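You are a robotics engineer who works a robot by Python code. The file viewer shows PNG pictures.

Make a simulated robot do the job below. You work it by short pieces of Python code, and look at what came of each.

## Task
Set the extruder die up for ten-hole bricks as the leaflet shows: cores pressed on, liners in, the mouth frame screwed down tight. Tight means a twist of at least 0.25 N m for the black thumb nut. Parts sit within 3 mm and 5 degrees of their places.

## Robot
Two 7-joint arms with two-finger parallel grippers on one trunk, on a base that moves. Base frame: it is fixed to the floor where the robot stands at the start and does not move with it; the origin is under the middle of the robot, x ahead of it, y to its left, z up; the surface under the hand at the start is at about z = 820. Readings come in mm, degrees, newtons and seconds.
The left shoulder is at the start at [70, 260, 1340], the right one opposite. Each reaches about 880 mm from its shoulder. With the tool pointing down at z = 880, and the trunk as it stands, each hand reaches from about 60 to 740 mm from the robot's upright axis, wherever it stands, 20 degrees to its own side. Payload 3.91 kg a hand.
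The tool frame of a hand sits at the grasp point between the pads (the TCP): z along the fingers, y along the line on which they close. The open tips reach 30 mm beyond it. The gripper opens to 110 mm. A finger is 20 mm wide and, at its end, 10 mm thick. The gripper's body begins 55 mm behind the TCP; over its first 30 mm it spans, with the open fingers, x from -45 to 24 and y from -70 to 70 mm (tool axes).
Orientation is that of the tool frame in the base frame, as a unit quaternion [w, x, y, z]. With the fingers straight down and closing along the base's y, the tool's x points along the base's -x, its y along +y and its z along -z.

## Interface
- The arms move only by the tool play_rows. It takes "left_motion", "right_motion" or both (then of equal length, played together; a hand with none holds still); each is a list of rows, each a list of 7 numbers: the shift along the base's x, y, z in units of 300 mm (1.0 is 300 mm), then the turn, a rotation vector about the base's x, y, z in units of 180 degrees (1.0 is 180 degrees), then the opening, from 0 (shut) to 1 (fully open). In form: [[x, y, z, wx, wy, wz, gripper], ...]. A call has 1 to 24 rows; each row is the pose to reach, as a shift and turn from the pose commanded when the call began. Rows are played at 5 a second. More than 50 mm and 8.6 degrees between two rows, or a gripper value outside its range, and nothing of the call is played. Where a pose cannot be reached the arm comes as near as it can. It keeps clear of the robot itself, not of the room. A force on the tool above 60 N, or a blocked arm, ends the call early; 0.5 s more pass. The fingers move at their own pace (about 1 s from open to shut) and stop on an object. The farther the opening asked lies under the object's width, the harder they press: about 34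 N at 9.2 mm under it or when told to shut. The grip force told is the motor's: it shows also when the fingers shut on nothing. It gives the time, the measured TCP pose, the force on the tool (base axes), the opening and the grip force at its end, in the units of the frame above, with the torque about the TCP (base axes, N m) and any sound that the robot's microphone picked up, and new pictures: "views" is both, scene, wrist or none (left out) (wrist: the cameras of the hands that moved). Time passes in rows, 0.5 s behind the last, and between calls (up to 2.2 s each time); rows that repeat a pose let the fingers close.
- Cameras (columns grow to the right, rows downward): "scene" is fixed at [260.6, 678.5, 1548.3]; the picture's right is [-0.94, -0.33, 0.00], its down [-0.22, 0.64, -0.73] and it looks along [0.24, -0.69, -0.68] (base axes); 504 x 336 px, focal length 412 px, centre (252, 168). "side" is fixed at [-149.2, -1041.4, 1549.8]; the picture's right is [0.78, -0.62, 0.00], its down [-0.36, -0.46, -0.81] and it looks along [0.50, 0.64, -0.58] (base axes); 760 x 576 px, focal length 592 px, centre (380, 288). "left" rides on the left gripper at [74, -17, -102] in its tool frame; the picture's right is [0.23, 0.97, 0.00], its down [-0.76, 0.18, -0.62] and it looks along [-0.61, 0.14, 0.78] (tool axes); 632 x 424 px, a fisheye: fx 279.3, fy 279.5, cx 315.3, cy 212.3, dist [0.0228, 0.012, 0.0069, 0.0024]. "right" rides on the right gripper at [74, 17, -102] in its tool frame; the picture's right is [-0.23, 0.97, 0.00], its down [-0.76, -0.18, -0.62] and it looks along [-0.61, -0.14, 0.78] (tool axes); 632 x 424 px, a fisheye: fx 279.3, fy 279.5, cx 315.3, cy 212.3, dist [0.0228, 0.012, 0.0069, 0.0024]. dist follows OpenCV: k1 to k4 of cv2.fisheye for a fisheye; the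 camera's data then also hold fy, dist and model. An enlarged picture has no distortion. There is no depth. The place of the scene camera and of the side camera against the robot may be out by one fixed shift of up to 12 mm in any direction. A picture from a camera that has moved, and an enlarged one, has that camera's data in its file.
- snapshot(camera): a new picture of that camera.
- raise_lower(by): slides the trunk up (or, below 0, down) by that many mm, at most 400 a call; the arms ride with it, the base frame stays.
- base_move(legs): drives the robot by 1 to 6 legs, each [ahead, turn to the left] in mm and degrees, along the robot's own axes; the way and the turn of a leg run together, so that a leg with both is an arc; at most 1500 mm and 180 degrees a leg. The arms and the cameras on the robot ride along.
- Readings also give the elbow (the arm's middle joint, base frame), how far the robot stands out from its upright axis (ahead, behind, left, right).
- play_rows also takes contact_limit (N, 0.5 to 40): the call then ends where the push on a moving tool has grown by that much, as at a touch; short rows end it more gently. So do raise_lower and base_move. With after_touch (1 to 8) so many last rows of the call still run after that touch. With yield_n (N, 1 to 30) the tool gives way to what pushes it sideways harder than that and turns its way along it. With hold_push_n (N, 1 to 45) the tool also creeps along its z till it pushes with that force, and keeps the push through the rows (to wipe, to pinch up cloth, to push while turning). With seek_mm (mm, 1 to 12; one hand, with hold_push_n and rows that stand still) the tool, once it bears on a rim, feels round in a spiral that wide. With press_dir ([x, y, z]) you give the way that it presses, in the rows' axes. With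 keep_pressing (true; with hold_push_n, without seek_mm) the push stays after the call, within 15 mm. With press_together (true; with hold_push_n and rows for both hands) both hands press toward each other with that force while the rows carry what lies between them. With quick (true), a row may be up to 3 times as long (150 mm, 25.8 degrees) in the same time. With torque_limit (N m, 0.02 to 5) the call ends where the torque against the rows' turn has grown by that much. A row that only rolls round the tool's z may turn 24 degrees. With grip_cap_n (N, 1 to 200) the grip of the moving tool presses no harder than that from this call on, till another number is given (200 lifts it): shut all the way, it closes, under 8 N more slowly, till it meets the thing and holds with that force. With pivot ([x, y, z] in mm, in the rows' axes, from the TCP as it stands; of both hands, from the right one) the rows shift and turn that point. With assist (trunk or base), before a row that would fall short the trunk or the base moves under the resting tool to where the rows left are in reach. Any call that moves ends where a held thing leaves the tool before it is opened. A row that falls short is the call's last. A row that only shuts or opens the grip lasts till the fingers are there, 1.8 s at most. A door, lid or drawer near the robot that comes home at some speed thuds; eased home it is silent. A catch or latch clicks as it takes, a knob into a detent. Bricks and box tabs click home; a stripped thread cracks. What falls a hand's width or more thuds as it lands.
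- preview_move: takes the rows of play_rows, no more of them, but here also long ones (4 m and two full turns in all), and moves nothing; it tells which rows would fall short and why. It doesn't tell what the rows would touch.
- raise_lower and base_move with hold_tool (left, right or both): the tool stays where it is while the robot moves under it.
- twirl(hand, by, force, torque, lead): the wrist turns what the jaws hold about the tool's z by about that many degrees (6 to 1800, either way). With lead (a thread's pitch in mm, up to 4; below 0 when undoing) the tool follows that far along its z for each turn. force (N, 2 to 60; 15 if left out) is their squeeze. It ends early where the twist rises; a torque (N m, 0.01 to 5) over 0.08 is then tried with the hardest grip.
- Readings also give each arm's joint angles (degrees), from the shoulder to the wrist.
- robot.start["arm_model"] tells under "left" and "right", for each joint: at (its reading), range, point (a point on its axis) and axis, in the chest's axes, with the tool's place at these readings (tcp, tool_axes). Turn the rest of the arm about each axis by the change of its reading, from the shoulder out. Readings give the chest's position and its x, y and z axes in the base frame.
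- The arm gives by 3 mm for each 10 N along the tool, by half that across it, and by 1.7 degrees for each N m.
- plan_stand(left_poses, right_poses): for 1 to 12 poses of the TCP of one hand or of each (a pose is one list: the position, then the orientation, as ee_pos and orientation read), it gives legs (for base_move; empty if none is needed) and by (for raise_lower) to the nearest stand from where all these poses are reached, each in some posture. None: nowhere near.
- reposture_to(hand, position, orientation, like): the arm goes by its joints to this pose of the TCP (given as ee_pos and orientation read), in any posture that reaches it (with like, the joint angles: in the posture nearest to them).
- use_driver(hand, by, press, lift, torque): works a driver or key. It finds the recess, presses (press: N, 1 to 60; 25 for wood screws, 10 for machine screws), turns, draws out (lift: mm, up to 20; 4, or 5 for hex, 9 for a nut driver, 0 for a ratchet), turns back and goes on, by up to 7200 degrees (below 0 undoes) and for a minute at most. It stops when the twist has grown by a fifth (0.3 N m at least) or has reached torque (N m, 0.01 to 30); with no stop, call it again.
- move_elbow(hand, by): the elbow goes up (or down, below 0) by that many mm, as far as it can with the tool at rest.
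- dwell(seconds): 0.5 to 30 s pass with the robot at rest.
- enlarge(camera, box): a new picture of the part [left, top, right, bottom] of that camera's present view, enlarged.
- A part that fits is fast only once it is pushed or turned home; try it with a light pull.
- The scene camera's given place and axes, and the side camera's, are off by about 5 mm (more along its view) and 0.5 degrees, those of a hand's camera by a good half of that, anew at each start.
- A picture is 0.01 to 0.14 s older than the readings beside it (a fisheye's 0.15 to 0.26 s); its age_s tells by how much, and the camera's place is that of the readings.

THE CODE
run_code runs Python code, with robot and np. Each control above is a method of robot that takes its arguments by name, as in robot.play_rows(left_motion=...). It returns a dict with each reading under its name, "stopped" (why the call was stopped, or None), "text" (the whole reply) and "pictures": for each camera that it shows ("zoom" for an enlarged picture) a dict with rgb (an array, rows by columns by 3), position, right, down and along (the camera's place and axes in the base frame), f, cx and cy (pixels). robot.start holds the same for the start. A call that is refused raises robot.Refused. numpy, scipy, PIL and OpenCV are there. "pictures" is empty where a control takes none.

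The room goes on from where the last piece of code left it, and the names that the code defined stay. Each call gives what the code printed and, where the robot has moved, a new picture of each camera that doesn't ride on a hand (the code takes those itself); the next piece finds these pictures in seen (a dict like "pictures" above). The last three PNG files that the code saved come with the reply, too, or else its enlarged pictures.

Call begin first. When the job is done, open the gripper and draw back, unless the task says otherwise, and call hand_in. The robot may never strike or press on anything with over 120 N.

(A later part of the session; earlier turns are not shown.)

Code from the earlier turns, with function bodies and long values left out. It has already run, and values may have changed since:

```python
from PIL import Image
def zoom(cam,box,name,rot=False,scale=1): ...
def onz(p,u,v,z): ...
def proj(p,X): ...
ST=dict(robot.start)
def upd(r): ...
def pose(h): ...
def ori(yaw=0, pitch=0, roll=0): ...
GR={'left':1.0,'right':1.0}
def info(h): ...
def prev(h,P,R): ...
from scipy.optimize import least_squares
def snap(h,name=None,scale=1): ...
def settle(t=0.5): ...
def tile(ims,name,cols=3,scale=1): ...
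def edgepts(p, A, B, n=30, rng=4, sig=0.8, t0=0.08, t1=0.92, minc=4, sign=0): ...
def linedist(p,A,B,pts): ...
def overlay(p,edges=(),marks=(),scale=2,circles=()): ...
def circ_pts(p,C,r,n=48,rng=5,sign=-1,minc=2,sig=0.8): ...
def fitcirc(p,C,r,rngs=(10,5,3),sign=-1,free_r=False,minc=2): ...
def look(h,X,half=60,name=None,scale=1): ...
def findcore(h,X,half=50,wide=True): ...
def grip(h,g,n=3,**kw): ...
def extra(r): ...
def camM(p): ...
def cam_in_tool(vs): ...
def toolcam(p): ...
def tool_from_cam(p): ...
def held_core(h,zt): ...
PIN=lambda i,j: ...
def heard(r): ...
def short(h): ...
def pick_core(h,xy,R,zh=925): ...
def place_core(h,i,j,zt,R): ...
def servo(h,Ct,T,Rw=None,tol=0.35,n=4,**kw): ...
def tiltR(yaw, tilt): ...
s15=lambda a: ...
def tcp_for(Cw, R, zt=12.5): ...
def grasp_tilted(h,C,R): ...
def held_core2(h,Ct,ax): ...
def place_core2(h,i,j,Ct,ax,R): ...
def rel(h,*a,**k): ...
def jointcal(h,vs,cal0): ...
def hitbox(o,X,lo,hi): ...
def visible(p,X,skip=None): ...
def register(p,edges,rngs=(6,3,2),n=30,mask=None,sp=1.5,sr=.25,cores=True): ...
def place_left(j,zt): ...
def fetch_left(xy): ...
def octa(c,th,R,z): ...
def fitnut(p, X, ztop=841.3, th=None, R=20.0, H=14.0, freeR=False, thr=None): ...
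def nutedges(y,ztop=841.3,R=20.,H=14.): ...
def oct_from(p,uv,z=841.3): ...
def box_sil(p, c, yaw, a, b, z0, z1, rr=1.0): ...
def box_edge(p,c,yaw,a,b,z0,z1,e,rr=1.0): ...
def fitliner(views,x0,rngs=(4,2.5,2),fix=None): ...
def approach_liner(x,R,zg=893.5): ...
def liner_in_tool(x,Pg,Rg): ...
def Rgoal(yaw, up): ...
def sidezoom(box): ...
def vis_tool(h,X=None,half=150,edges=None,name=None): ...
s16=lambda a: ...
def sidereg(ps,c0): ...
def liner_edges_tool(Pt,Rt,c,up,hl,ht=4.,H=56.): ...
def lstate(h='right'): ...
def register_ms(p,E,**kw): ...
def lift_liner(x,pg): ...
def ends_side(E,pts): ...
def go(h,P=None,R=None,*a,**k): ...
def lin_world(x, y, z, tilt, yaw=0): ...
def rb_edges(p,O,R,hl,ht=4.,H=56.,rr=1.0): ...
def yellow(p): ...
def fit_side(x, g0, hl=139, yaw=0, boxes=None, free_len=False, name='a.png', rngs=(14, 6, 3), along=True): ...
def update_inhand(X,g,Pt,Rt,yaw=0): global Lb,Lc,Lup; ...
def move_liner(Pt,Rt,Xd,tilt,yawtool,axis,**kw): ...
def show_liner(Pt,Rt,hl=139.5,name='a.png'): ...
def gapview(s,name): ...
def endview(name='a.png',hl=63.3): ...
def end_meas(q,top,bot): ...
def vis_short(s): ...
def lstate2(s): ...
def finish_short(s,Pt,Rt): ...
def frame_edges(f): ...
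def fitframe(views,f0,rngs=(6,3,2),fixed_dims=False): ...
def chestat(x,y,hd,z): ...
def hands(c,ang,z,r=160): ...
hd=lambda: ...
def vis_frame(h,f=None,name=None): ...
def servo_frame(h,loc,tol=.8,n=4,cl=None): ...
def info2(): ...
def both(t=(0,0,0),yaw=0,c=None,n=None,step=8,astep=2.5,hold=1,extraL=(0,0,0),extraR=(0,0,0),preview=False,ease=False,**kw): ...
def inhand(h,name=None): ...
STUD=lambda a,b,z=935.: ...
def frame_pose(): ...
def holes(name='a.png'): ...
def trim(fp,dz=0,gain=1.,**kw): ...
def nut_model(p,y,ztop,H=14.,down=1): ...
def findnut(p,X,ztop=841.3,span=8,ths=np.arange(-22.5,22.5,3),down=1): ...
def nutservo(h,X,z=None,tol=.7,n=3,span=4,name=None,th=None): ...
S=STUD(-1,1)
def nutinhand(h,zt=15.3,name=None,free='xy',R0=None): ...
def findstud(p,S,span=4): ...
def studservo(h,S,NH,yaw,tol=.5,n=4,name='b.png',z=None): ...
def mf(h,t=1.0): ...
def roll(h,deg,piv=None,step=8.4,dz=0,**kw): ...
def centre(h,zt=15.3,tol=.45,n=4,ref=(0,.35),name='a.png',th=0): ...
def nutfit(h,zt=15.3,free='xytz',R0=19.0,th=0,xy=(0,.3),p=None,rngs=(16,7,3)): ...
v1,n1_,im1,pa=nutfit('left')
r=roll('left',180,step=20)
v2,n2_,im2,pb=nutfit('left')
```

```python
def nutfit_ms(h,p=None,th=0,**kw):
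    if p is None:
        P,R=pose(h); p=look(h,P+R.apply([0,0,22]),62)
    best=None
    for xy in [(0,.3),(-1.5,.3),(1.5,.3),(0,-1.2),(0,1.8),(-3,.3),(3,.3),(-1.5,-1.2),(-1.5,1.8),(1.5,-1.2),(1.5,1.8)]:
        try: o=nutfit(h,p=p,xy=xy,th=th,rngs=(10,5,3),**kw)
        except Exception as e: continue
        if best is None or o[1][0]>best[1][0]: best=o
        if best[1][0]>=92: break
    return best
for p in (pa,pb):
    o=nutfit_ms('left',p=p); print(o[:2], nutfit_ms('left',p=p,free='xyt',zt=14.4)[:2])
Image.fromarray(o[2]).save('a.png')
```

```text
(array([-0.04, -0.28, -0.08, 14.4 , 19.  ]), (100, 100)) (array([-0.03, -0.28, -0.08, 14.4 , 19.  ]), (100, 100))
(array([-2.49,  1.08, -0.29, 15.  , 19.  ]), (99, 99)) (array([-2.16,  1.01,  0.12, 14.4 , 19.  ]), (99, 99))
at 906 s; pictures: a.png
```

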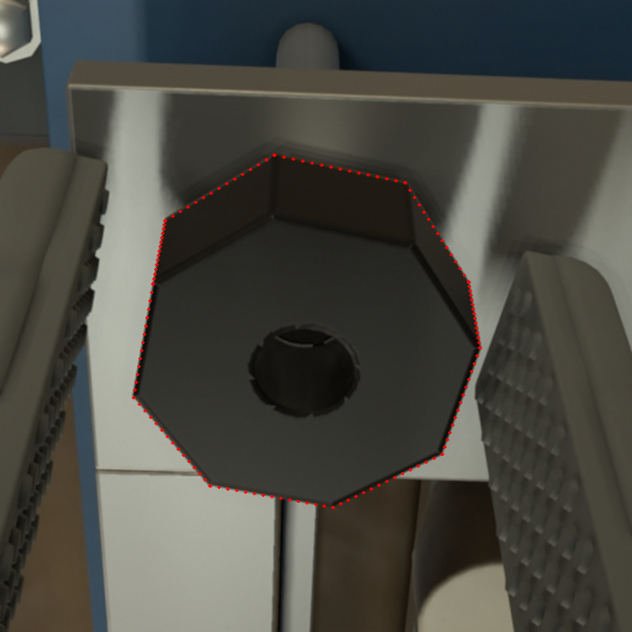

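```python
BIAS={'left':np.array([-.7,.4])}
def centre(h,zt=14.5,tol=.6,n=4,name='a.png',th=0,gain=.8,turn=True):
    for k in range(n+1):
        v,ni,im,p=nutfit_ms(h,th=th,zt=zt); P,R=pose(h); e=np.r_[v[:2]-BIAS[h],0]; d=R.apply(e); print('nut in tool',v,ni,'move',d)
        if ni[0]<70: print('poor fit'); break
        if (np.linalg.norm(e)<tol and abs(v[3]-zt)<1.6 and (abs(v[2])<2.5 or not turn)) or k==n: break
        rel(h,[d[0]*gain,d[1]*gain,-(v[3]-zt) if abs(v[3]-zt)>1.2 else 0],[0,0,-v[2] if turn and abs(v[2])>2 else 0]); th=0 if turn else v[2]
    Image.fromarray(im).save(name); return v
v=centre('left'); print(info('left'),ST['left_joint angles'])
```

```text
nut in tool [-2.49  1.08 -0.28 15.   19.  ] (99, 99) move [ 0.19 -1.91 -0.01]
nut in tool [-1.75  0.62 -0.36 13.91 19.  ] (99, 99) move [-0.07 -1.07 -0.  ]
nut in tool [-0.37  0.7  -0.37 13.79 19.  ] (99, 99) move [0.38 0.24 0.  ]
left p=[ 372.8 -172.6  965. ] ypr=[-105.5,-0.2,0.1] F=[-0.7, -0.6, 0.0] T=[-0.04, 0.03, -0.02] w=46.2 gf=0.1 stop=None t=907.7 [97.7, 45.3, -114.4, 115.9, -70.6, -3.3, 47.8]
at 908 s; pictures: scene, side, a.png
```

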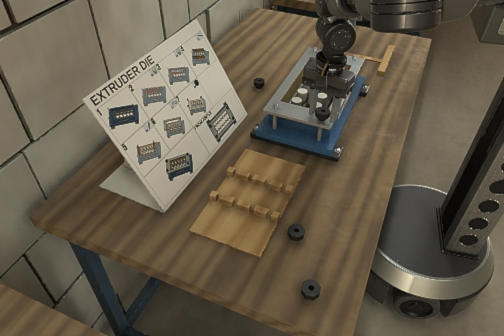

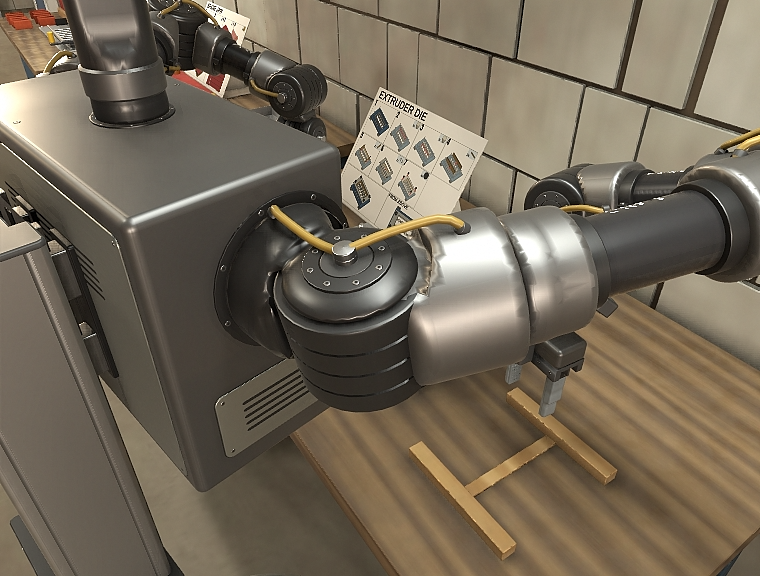

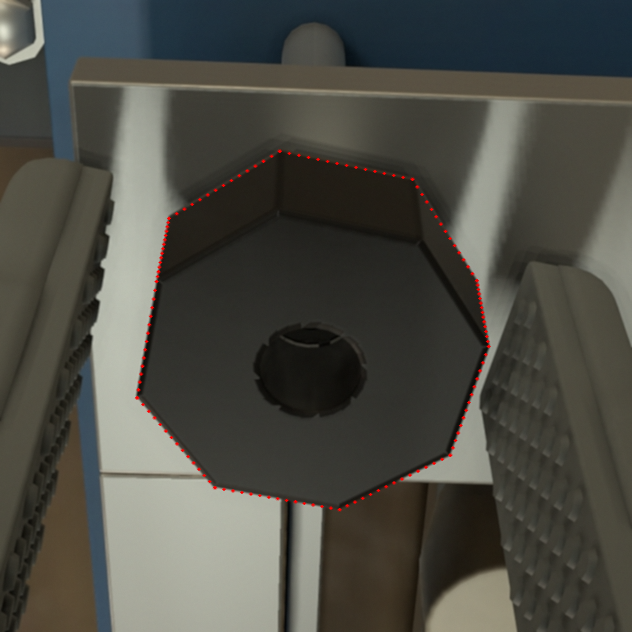

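```python
r=upd(robot.twirl(hand='left',by=720,force=15,torque=.07,lead=1.5)); print(r['text'])
settle(); v,ni,im,p=nutfit_ms('left'); print(v,ni,info('left')); Image.fromarray(im).save('b.png')
p=zoom('scene',[295,85,345,135],'a.png')
```

```text
time_s: 954.0
left_ee_pos: [373.5, -171.6, 962.4]
left_orientation: [-0.002, -0.603, 0.797, -0.002]
left_contact_force: [0.3, 0.6, 0.2]
left_mean force: [0.0, 0.1, 0.16]
left_wrist_torque: [0.01, 0.0, 0.01]
left_width: 53.5
left_finger_force: 0.0
left_joint angles: [85.4, 47.5, -95.6, 114.2, -82.9, -6.3, -135.0]
left_elbow: [242.6, 21.8, 1262.2]
right_ee_pos: [379.5, -718.8, 971.4]
right_orientation: [-0.001, 0.996, -0.086, 0.002]
right_contact_force: [-0.8, 1.0, 0.0]
right_mean force: [0.26, 0.04, 0.02]
right_wrist_torque: [-0.03, -0.03, -0.01]
right_width: 60.6
right_finger_force: 0.0
right_joint angles: [100.8, 33.4, -118.2, 128.2, -67.0, -6.4, 16.8]
right_elbow: [389.5, -931.5, 1334.9]
trunk travel left (down, up): [-795.0, 145.0]
robot x, y, heading: [-49.9, -528.8, 5.4]
stands out: [521.0, 284.0, 587.0, 523.0]
chest position: [-48.7, -528.7, 1285.3]
chest axes: [[0.995, 0.1003, -0.0002], [-0.1003, 0.995, 0.0], [0.0002, 0.0001, 1.0]]
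fingers rolled: 720.0
strokes: 5
[-0.86  0.46 -0.36 13.11 19.  ] (100, 100) left p=[ 373.5 -171.5  962.4] ypr=[74.3,-0.3,-0.0] F=[-0.5, -0.2, -0.2] T=[0.02, 0.02, -0.01] w=53.5 gf=0.1 stop=None t=954.5
at 955 s; pictures: scene, side, b.png, a.png
```

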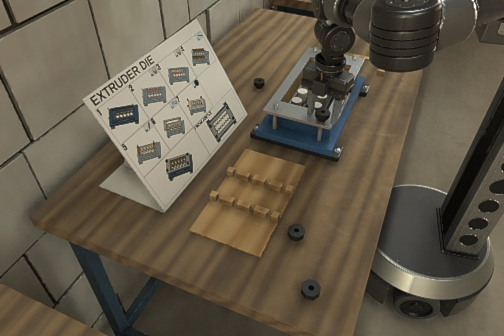

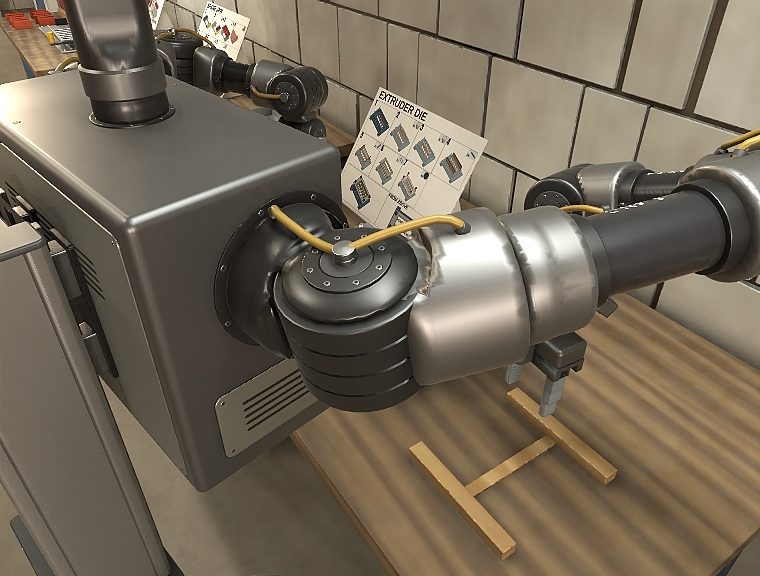

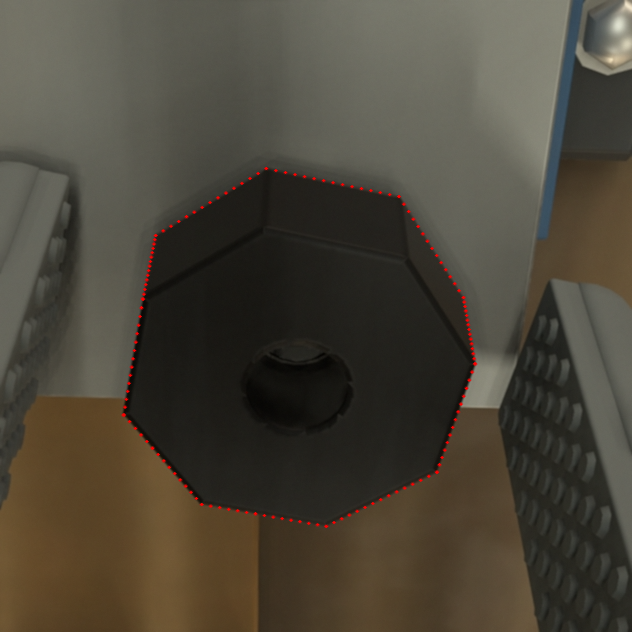

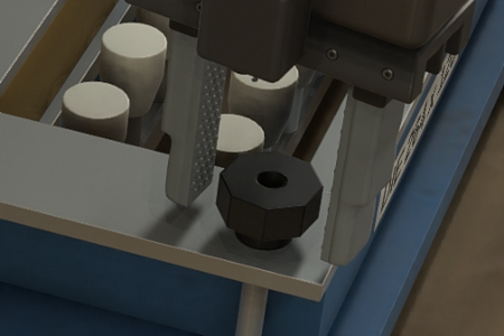

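```python
def tw(h,by,**kw):
    r=upd(robot.twirl(hand=h,by=by,**kw)); L=r['text'].split('\n'); k=[i for i,l in enumerate(L) if l.startswith('chest axes')][0]
    print(L[k+1:],[l for l in L[:k] if not l.startswith(('time_s','left_','right_','trunk','robot x','stands','chest'))],r['stopped']); GR[h]=ST[h+'_width']/110; print(info(h)); return r
r=tw('left',1440,force=15,torque=.07,lead=1.5)
settle(); v,ni,im,p=nutfit_ms('left'); print(v,ni,info('left')); Image.fromarray(im).save('b.png')
p=zoom('scene',[295,85,345,135],'a.png')
```

```text
['fingers rolled: 474.0', 'strokes: 5', 'stopped: the twist at the wrist rose to the torque asked for'] [] the twist at the wrist rose to the torque asked for
left p=[ 374.8 -170.4  957.9] ypr=[-175.1,0.0,0.7] F=[-0.5, -0.3, -0.2] T=[-0.01, 0.0, -0.02] w=53.0 gf=0.1 stop=the twist at the wrist rose to the torque asked for t=1004.1
[-1.83  0.38 14.73 13.01 19.  ] (86, 91) left p=[ 374.8 -170.4  958. ] ypr=[-175.1,-0.1,0.7] F=[-0.4, 0.1, -0.3] T=[0.02, -0.03, 0.06] w=53.0 gf=0.1 stop=None t=1004.6
at 1005 s; pictures: scene, side, b.png, a.png
```

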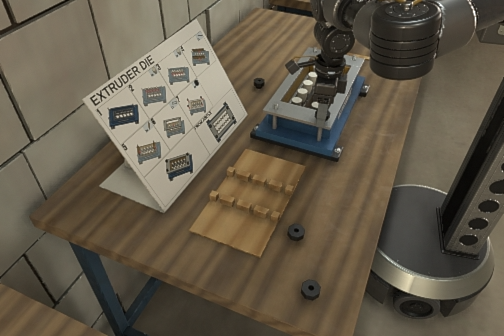

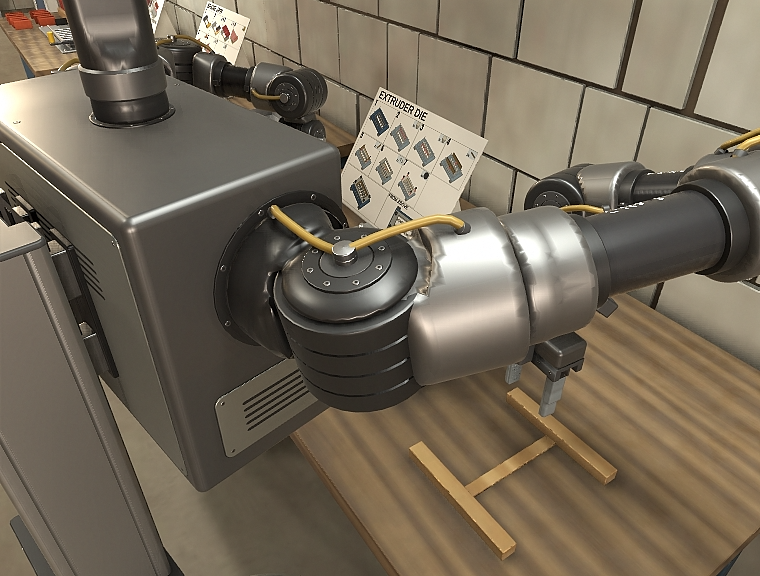

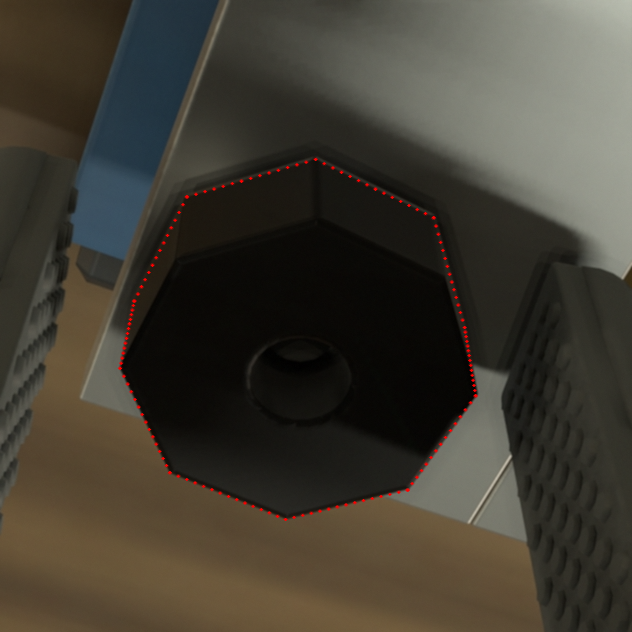

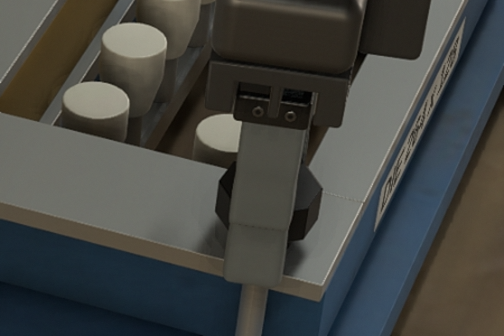

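```python
rel('left',[0,0,70],step=15); print(info('left'))
p=zoom('scene',[308,102,338,124],'a.png')
p=zoom('scene',[255,30,385,150],'b.png')
p=look('left',np.r_[S[:2],935],40,'c.png')
```

```text
left p=[ 372.5 -170.  1028.9] ypr=[-175.1,0.0,0.7] F=[-0.2, 0.0, 0.1] T=[-0.03, 0.0, -0.01] w=53.0 gf=0.1 stop=None t=1006.5
at 1007 s; pictures: scene, side, a.png, b.png, c.png
```

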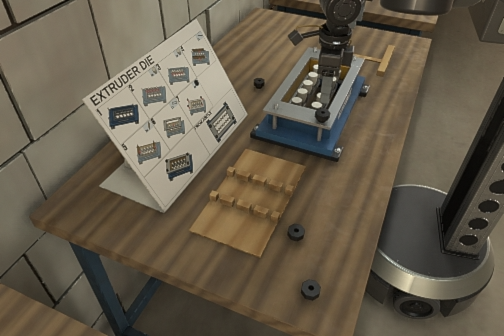

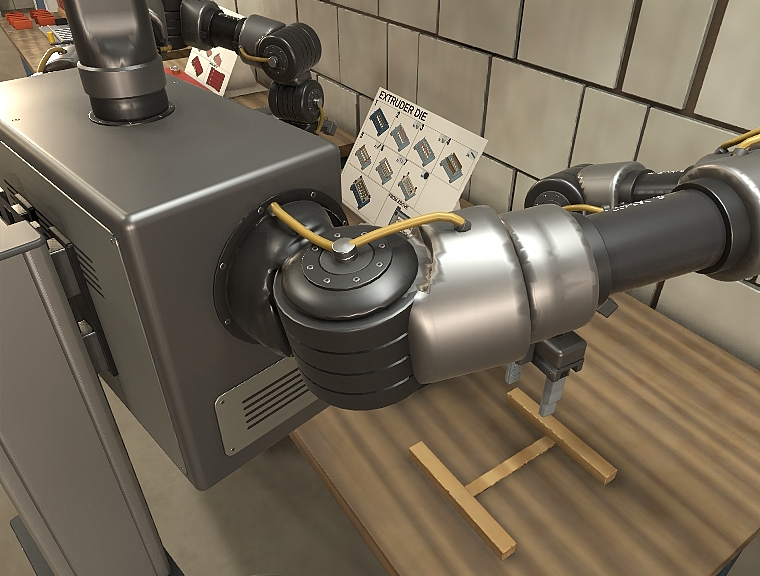

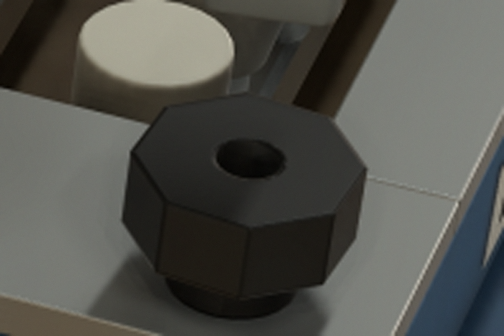

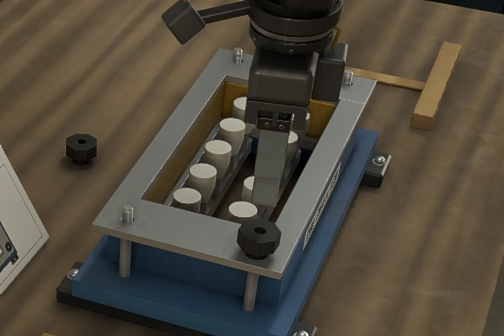

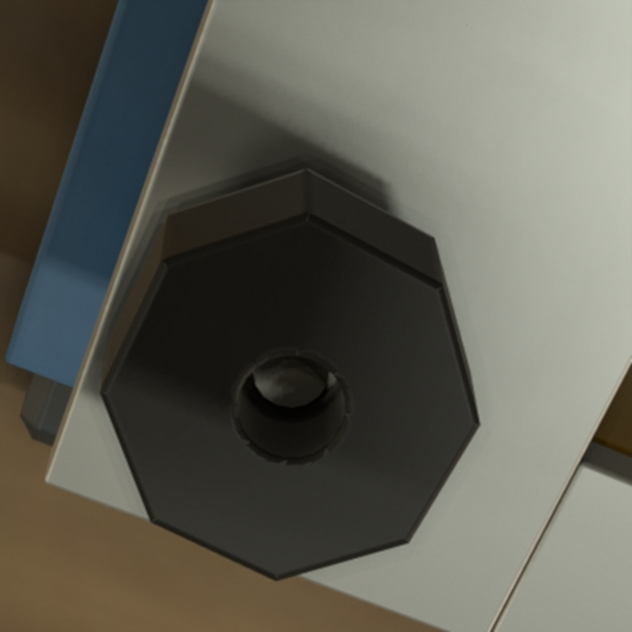

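```python
print(prev('left',[356,123,1000],ori(224))[:100])
go('left',[356,123,1000],ori(224),g=.5); go('left',[356,123,930],ori(224))
y,d=nutservo('left',[356,123],z=930,span=8,name='a.png',tol=1.5); print(info('left'),ST['left_joint angles'],ST['chest position'])
```

```text
every row is in reach
left p=[356.3 123.1 999. ] ypr=[-135.8,-0.1,-0.1] F=[-0.4, 0.2, 0.7] T=[0.01, -0.01, -0.02] w=55.1 gf=0.0 stop=None t=1009.3
left p=[356.9 122.  929.4] ypr=[-135.7,0.1,0.3] F=[-0.7, 0.0, -0.8] T=[0.03, -0.01, -0.02] w=55.1 gf=0.0 stop=None t=1011.0
nut [355.29 122.12   2.92] 58 d [-3.2  -0.07] d axis [-3.25  0.67] dyaw 3.7 z 930.6
nut [354.96 122.17   2.87] 61 d [-0.99 -0.75] d axis [-0.82 -1.13] dyaw 0.0 z 930.3
left p=[355.9 122.2 929.5] ypr=[-132.1,-0.1,-0.3] F=[0.3, 0.3, 0.4] T=[-0.01, 0.0, 0.0] w=55.1 gf=0.0 stop=None t=1012.3 [98.1, 65.6, -124.2, 77.1, -64.6, 8.7, -35.5] [-48.8, -528.1, 1281.0]
at 1012 s; pictures: scene, side, a.png
```

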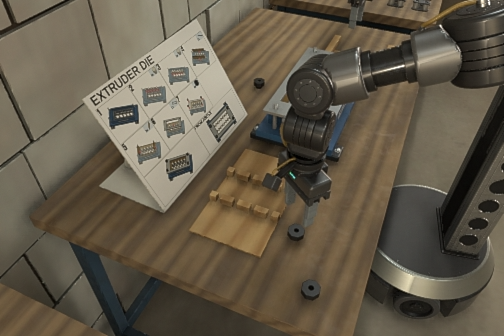

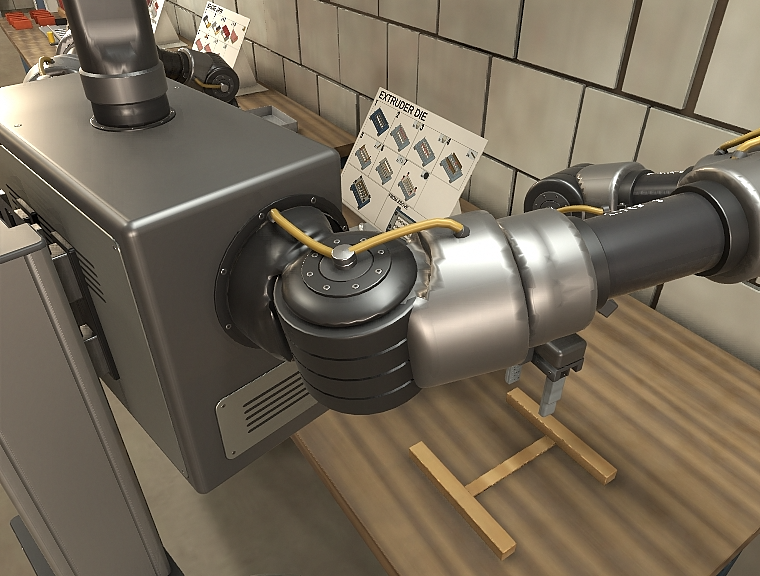

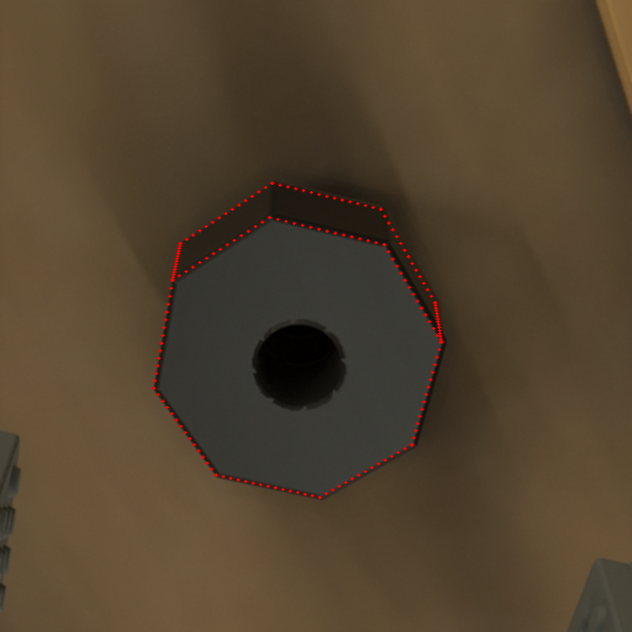

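```python
p=look('left',[356,123,835],50); A=onz(p,598,2,830); B=onz(p,630,110,830); u=(B-A)[:2]/np.linalg.norm((B-A)[:2]); w=y[:2]-A[:2]; print(A,B,'dist',abs(u[0]*w[1]-u[1]*w[0]))
grip('left',.44,n=1)
y,d=nutservo('left',y,z=880,span=3,th=y[2],tol=1.2)
r=rel('left',[0,0,-22],step=8,contact_limit=5); print(r['stopped'])
v=centre('left',zt=15); print(info('left'))
```

```text
[406.22 140.19 830.  ] [405.02 127.18 830.  ] dist 49.39374064821153
nut [354.99 121.88   3.25] 54 d [-1.14 -1.22] d axis [-0.96 -1.58] dyaw 0.4 z 930.0
nut [353.87 122.4    2.99] 61 d [0.63 1.75] d axis [0.84 1.54] dyaw 0.2 z 879.1
nut [354.77 122.41   3.24] 57 d [ 0.46 -0.43] d axis [ 0.58 -0.66] dyaw 0.4 z 879.9
None
nut in tool [-1.13  1.08  0.96 16.8  19.  ] (94, 99) move [ 0.22 -0.77 -0.  ]
nut in tool [-0.11  0.74  0.47 15.3  19.  ] (91, 93) move [ 0.65  0.2  -0.  ]
nut in tool [-1.41  0.47  1.04 14.76 19.  ] (93, 97) move [-0.42 -0.58 -0.  ]
nut in tool [-0.2  -0.11  0.87 15.52 19.  ] (95, 97) move [-0.05  0.71  0.  ]
nut in tool [-0.78  0.94  0.95 14.2  19.  ] (93, 96) move [ 0.35 -0.42 -0.  ]
left p=[354.5 124.  856.1] ypr=[-132.1,-0.1,-0.3] F=[-0.2, 0.6, 0.7] T=[0.01, -0.01, 0.0] w=48.1 gf=0.0 stop=None t=1021.6
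at 1022 s; pictures: scene, side, a.png
```

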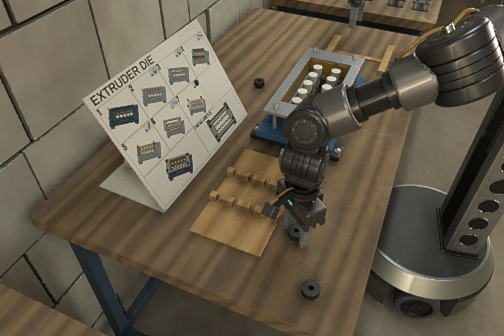

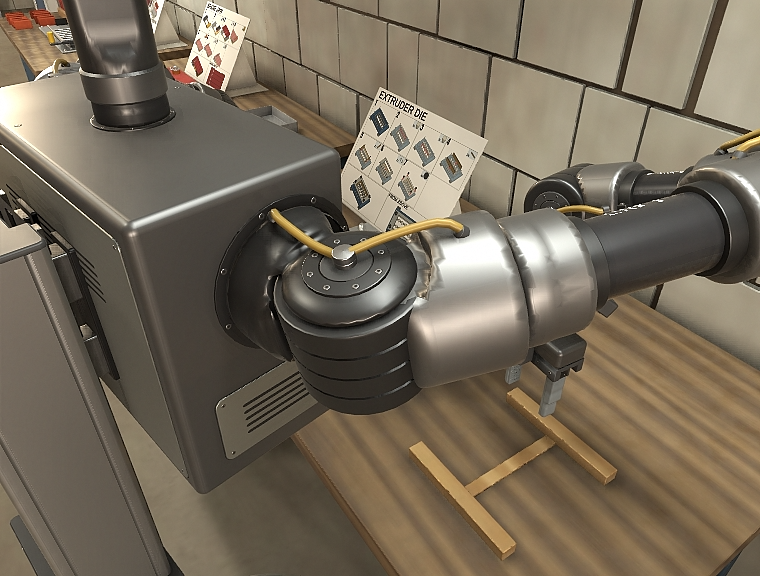

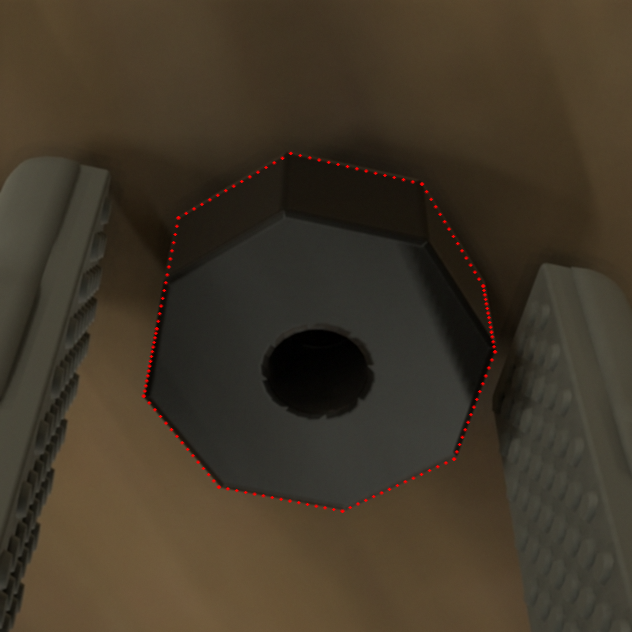

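```python
r=grip('left',0.0,n=4,grip_cap_n=200); settle(); print(info('left'))
r=rel('left',[0,0,120],step=20); print(info('left'),heard(r))
NH,ni,nn=nutinhand('left',zt=14.5,name='a.png'); print(NH,ni,nn)
go('right',[340,-830,1040],ori(170))
go('left',[356,123,1035],ori(228))
S=STUD(-1,-1); print(S,prev('left',np.r_[S[:2],1035],ori(280))[:200])
go('left',[374,-171,1035],ori(250))
go('left',np.r_[S[:2],1035],ori(280)); print(ST['left_joint angles'],ST['chest position'])
p=snap('left','b.png')
```

```text
left p=[354.7 124.4 856.6] ypr=[-132.1,-0.1,-0.3] F=[-0.2, -1.0, 0.4] T=[0.02, 0.0, 0.04] w=34.1 gf=33.9 stop=None t=1023.5
left p=[353.9 121.8 979.1] ypr=[-132.1,-0.1,-0.3] F=[0.5, 0.6, -0.4] T=[-0.01, 0.03, -0.01] w=34.1 gf=33.9 stop=None t=1025.8 []
[-1.65  0.43 14.5  18.8 ] 30 30
right p=[ 340.8 -830.3 1040.4] ypr=[170.2,0.1,0.0] F=[1.1, 0.0, 0.5] T=[-0.01, 0.02, 0.01] w=60.6 gf=0.0 stop=None t=1027.9
left p=[ 357.8  126.5 1034.8] ypr=[-132.2,0.1,0.2] F=[0.5, 0.7, -0.2] T=[-0.01, 0.02, 0.01] w=34.1 gf=34.2 stop=None t=1029.4
[ 347.32 -505.67  935.  ] every row is in reach
left p=[ 369.7 -172.6 1035.6] ypr=[-110.2,0.1,0.1] F=[0.4, -0.9, -0.2] T=[0.0, 0.02, 0.0] w=34.1 gf=33.6 stop=None t=1032.8
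left p=[ 348.8 -507.  1036.1] ypr=[-79.9,-0.0,-0.3] F=[1.1, -0.1, -0.5] T=[-0.03, -0.01, 0.0] w=34.1 gf=33.5 stop=None t=1036.0
[106.4, -4.3, -106.7, 110.1, -67.7, 9.6, 118.1] [-47.9, -528.7, 1285.5]
at 1036 s; pictures: scene, side, a.png, b.png
```

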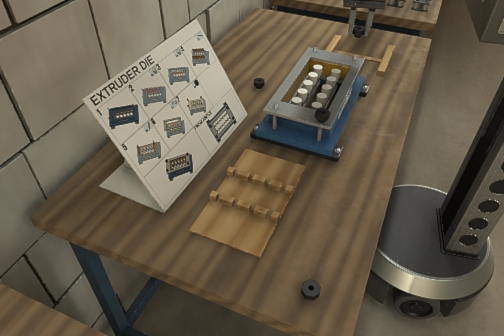

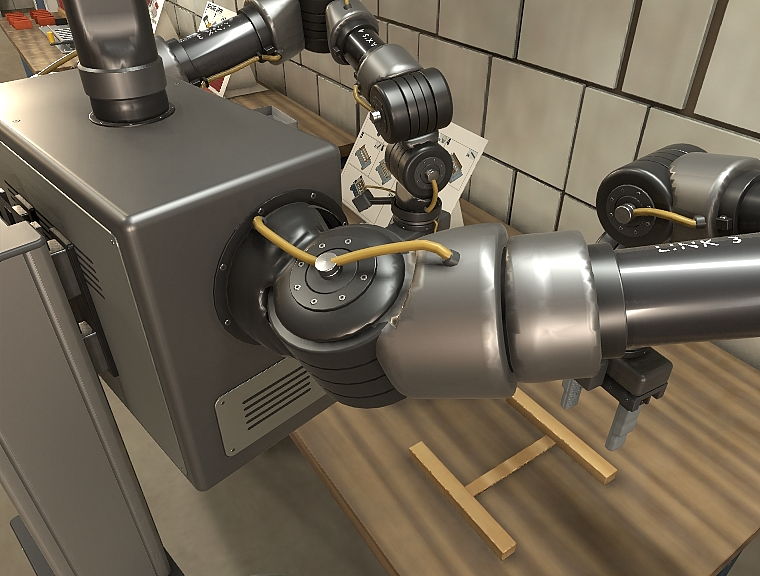

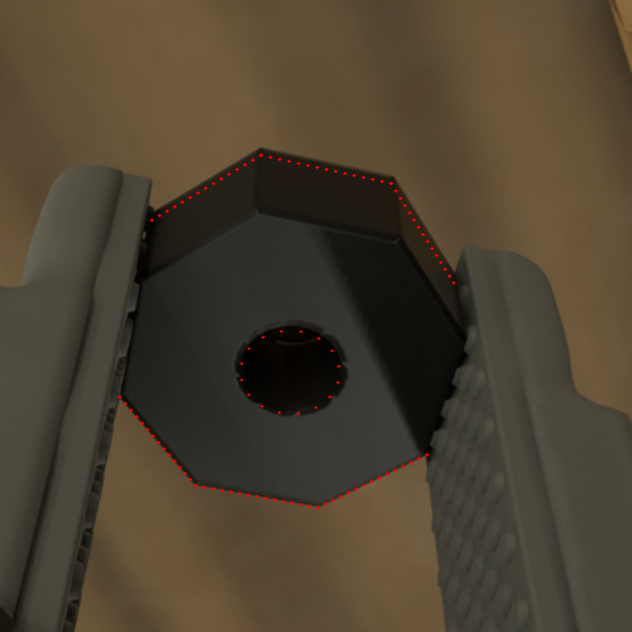

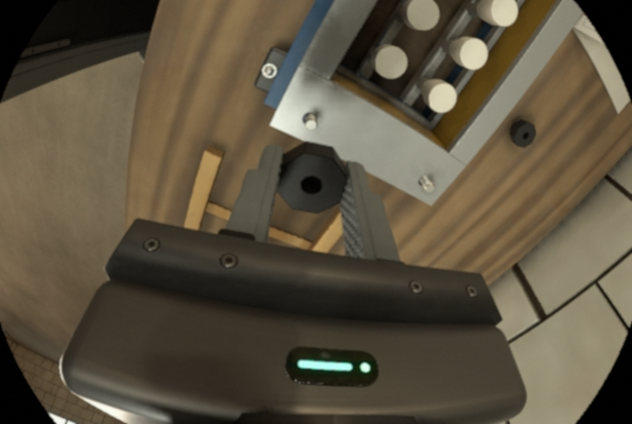

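```python
o=nutfit_ms('left',free='xyz'); print(o[:2]); o2=nutfit_ms('left',p=o[3],free='xy',zt=14.8); print(o2[:2]); Image.fromarray(o2[2]).save('a.png')
NH=[o2[0][0],o2[0][1],14.8]
d=studservo('left',S,NH,280)
```

```text
(array([-0.51,  0.3 ,  0.  , 13.52, 19.  ]), (72, 74))
(array([-1.16,  0.63,  0.  , 14.8 , 19.  ]), (61, 75))
stud [ 347.54 -505.76  936.  ] r 3.97 48 d [-2.13  0.28] tilt [ 0.03 -0.26  0.  ] z 1035.2 1036.1
stud [ 348.1  -506.61  936.  ] r 3.98 48 d [0.13 0.82] tilt [ 0.05 -0.22  0.  ] z 1034.1 1033.5
stud [ 348.07 -505.94  936.  ] r 3.99 48 d [ 0.34 -0.17] tilt [ 0.01 -0.24  0.  ] z 1034.8 1033.4
at 1038 s; pictures: scene, side, a.png, b.png
```

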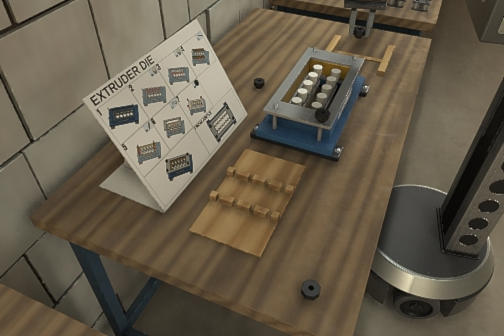

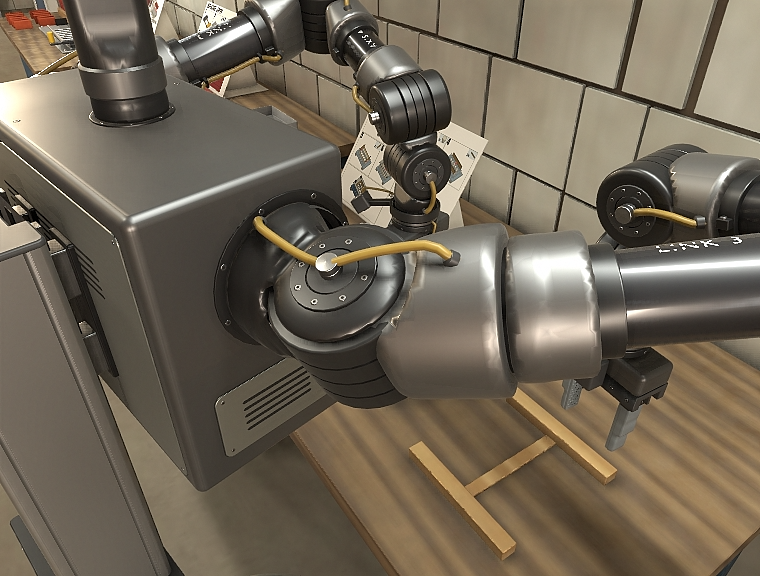

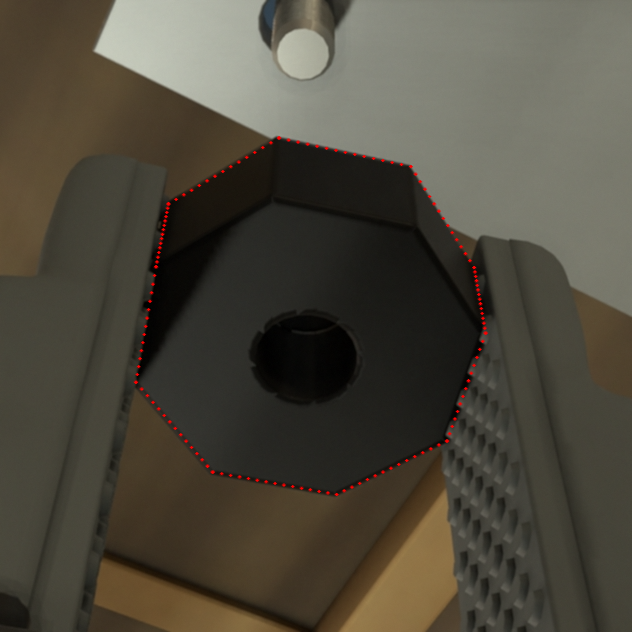

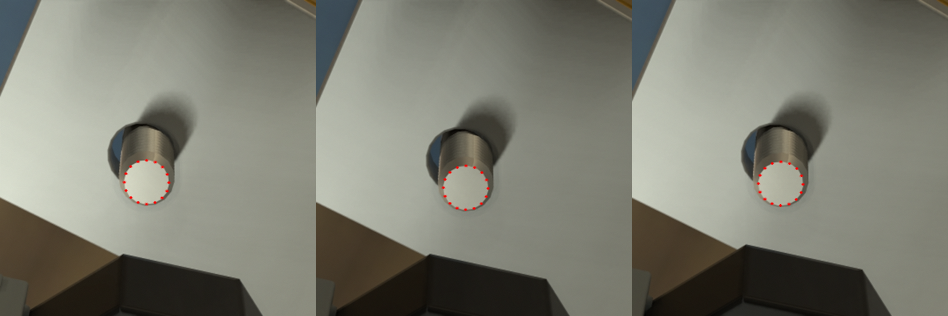

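```python
def lower_on(h):
    z=pose(h)[0][2]; r=upd(robot.raise_lower(by=-(z-976),contact_limit=4)); settle(); print(short(h),r['stopped'],heard(r))
    if r['stopped']: return False
    for k in range(4):
        r=upd(robot.raise_lower(by=-4,contact_limit=3)); st=r['stopped']; F=mf(h,.6); print(short(h),bool(st),heard(r),F)
        if st or F[2]>2: break
    return pose(h)[0][2]<969.5
ok=lower_on('left'); print(ok)
def start_thread(h,piv,total=-270):
    for k in range(2):
        r=roll(h,total/2,piv=piv,hold_push_n=3,torque_limit=.2); print(extra(r),r['stopped'],mf(h,.6),info(h))
        if r['stopped']: return False
    F0=mf(h,.6); r=upd(robot.raise_lower(by=1.2+max(0,F0[2])*.3,contact_limit=8)); F=mf(h,.6); print('pull',F)
    r=upd(robot.raise_lower(by=-1.2,contact_limit=8)); print(mf(h,.6),ST[h+'_joint angles'])
    return F[2]<-2
if ok: ok=start_thread('left',[-.3,0,0]); print(ok)
p=zoom('scene',[330,45,370,75],'a.png')
```

```text
p=[ 347.9 -505.7  976.3] F=[0.8, 0.2, 0.0] w=34.1 gf=34.6 t=1042.6 None []
p=[ 347.2 -505.1  973.6] F=[-0.2, 0.1, 0.2] w=34.1 gf=34.3 t=1044.1 False [] [ 0.29  0.29 -0.11]
p=[ 347.  -504.7  968.5] F=[-0.4, -0.7, 0.4] w=34.1 gf=34.7 t=1045.5 False [] [-0.09 -0.03 -0.4 ]
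p=[ 346.8 -506.1  965.1] F=[0.6, -3.0, -0.1] w=34.1 gf=34.0 t=1047.2 True [] [ 0.58 -3.06  0.4 ]
True
[] None [-0.61 -0.28  2.94] left p=[ 348.4 -505.8  965.9] ypr=[145.0,-0.0,-0.3] F=[0.0, 0.2, 3.3] T=[-0.04, 0.01, 0.03] w=34.1 gf=34.1 stop=None t=1051.6
[] None [-0.05  0.46  0.26] left p=[ 348.6 -505.8  965.4] ypr=[10.3,0.1,-0.1] F=[-0.6, 1.1, 0.0] T=[0.01, 0.03, 0.0] w=34.1 gf=34.3 stop=None t=1056.0
pull [-0.77  0.34 -3.08]
[-0.64  0.77  0.16] [118.7, -9.9, -122.9, 112.2, -45.2, 13.4, -146.4]
True
at 1059 s; pictures: scene, side, a.png
```

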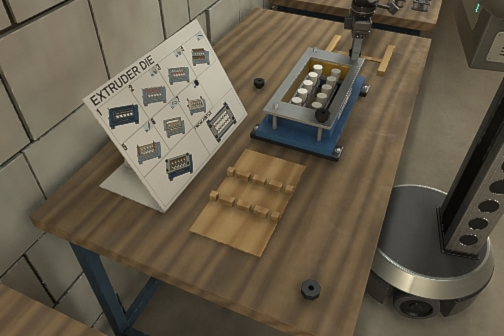

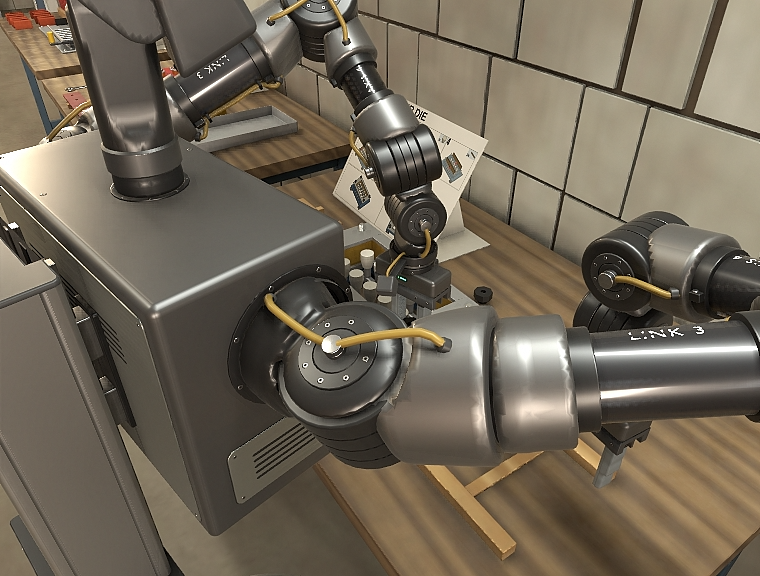

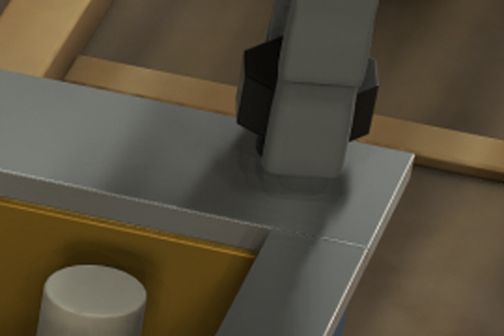

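```python
grip('left',0.42,n=2); r=roll('left',225,step=20); settle()
o=nutfit_ms('left'); print(o[:2],info('left'))
r=tw('left',1620,force=15,torque=.07,lead=1.5)
settle(); v,ni,im,p=nutfit_ms('left'); print(v,ni,info('left')); Image.fromarray(im).save('b.png')
p=zoom('scene',[330,45,370,75],'a.png')
```

```text
(array([-0.55, -0.08, -0.82, 13.45, 19.  ]), (100, 100)) left p=[ 347.8 -507.4  963.6] ypr=[-125.0,-0.0,0.0] F=[-0.1, 0.2, 0.1] T=[-0.04, 0.03, -0.02] w=45.9 gf=0.0 stop=None t=1063.2
['fingers rolled: 1130.0', 'strokes: 7'] [] None
left p=[ 345.4 -506.3  959.2] ypr=[4.5,0.7,0.4] F=[0.2, -0.7, 0.0] T=[-0.01, -0.01, 0.03] w=53.8 gf=0.0 stop=None t=1131.2
[-1.38  0.9  -0.76 13.47 19.  ] (91, 96) left p=[ 345.5 -506.2  959.3] ypr=[4.5,0.7,0.4] F=[0.2, -0.3, 0.2] T=[-0.02, -0.01, 0.01] w=53.8 gf=0.1 stop=None t=1131.7
at 1132 s; pictures: scene, side, b.png, a.png
```

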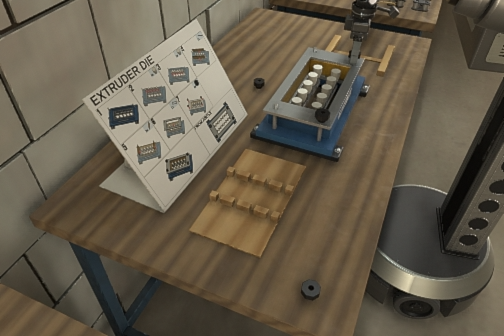

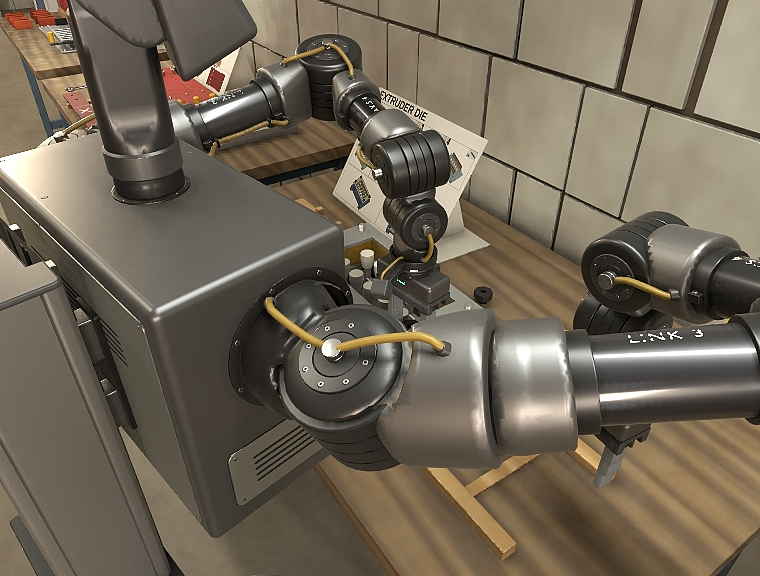

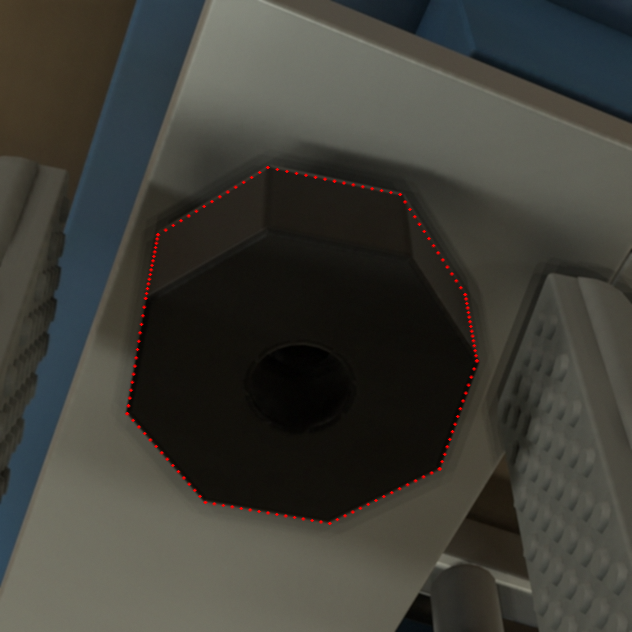

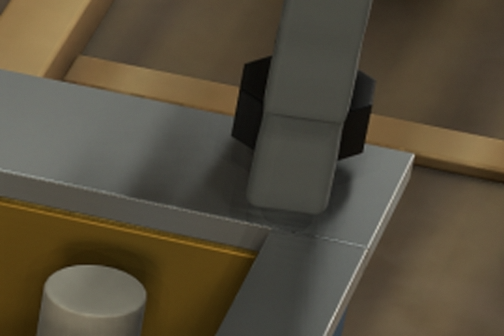

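```python
r=tw('left',720,force=15,torque=.07,lead=1.5)
settle(); v,ni,im,p=nutfit_ms('left'); print(v,ni,info('left')); Image.fromarray(im).save('b.png')
rel('left',[0,0,75],step=15); print(info('left'))
p=zoom('scene',[335,52,362,72],'a.png')
```

```text
['fingers rolled: 18.0', 'strokes: 2', 'stopped: the twist at the wrist rose to the torque asked for'] [] the twist at the wrist rose to the torque asked for
left p=[ 347.8 -506.   958.5] ypr=[158.9,0.1,-0.3] F=[0.1, 1.1, 0.1] T=[0.04, 0.01, -0.01] w=53.8 gf=0.0 stop=the twist at the wrist rose to the torque asked for t=1153.7
[-1.76  0.21  0.92 12.21 19.  ] (96, 97) left p=[ 347.8 -506.   958.5] ypr=[158.9,0.1,-0.3] F=[1.6, -0.2, 0.8] T=[-0.01, 0.01, 0.01] w=53.8 gf=0.0 stop=None t=1154.2
left p=[ 346.8 -506.1 1034.4] ypr=[158.9,0.1,-0.3] F=[-0.1, 0.9, 0.2] T=[-0.01, 0.02, -0.02] w=53.8 gf=0.0 stop=None t=1156.2
at 1156 s; pictures: scene, side, b.png, a.png
```

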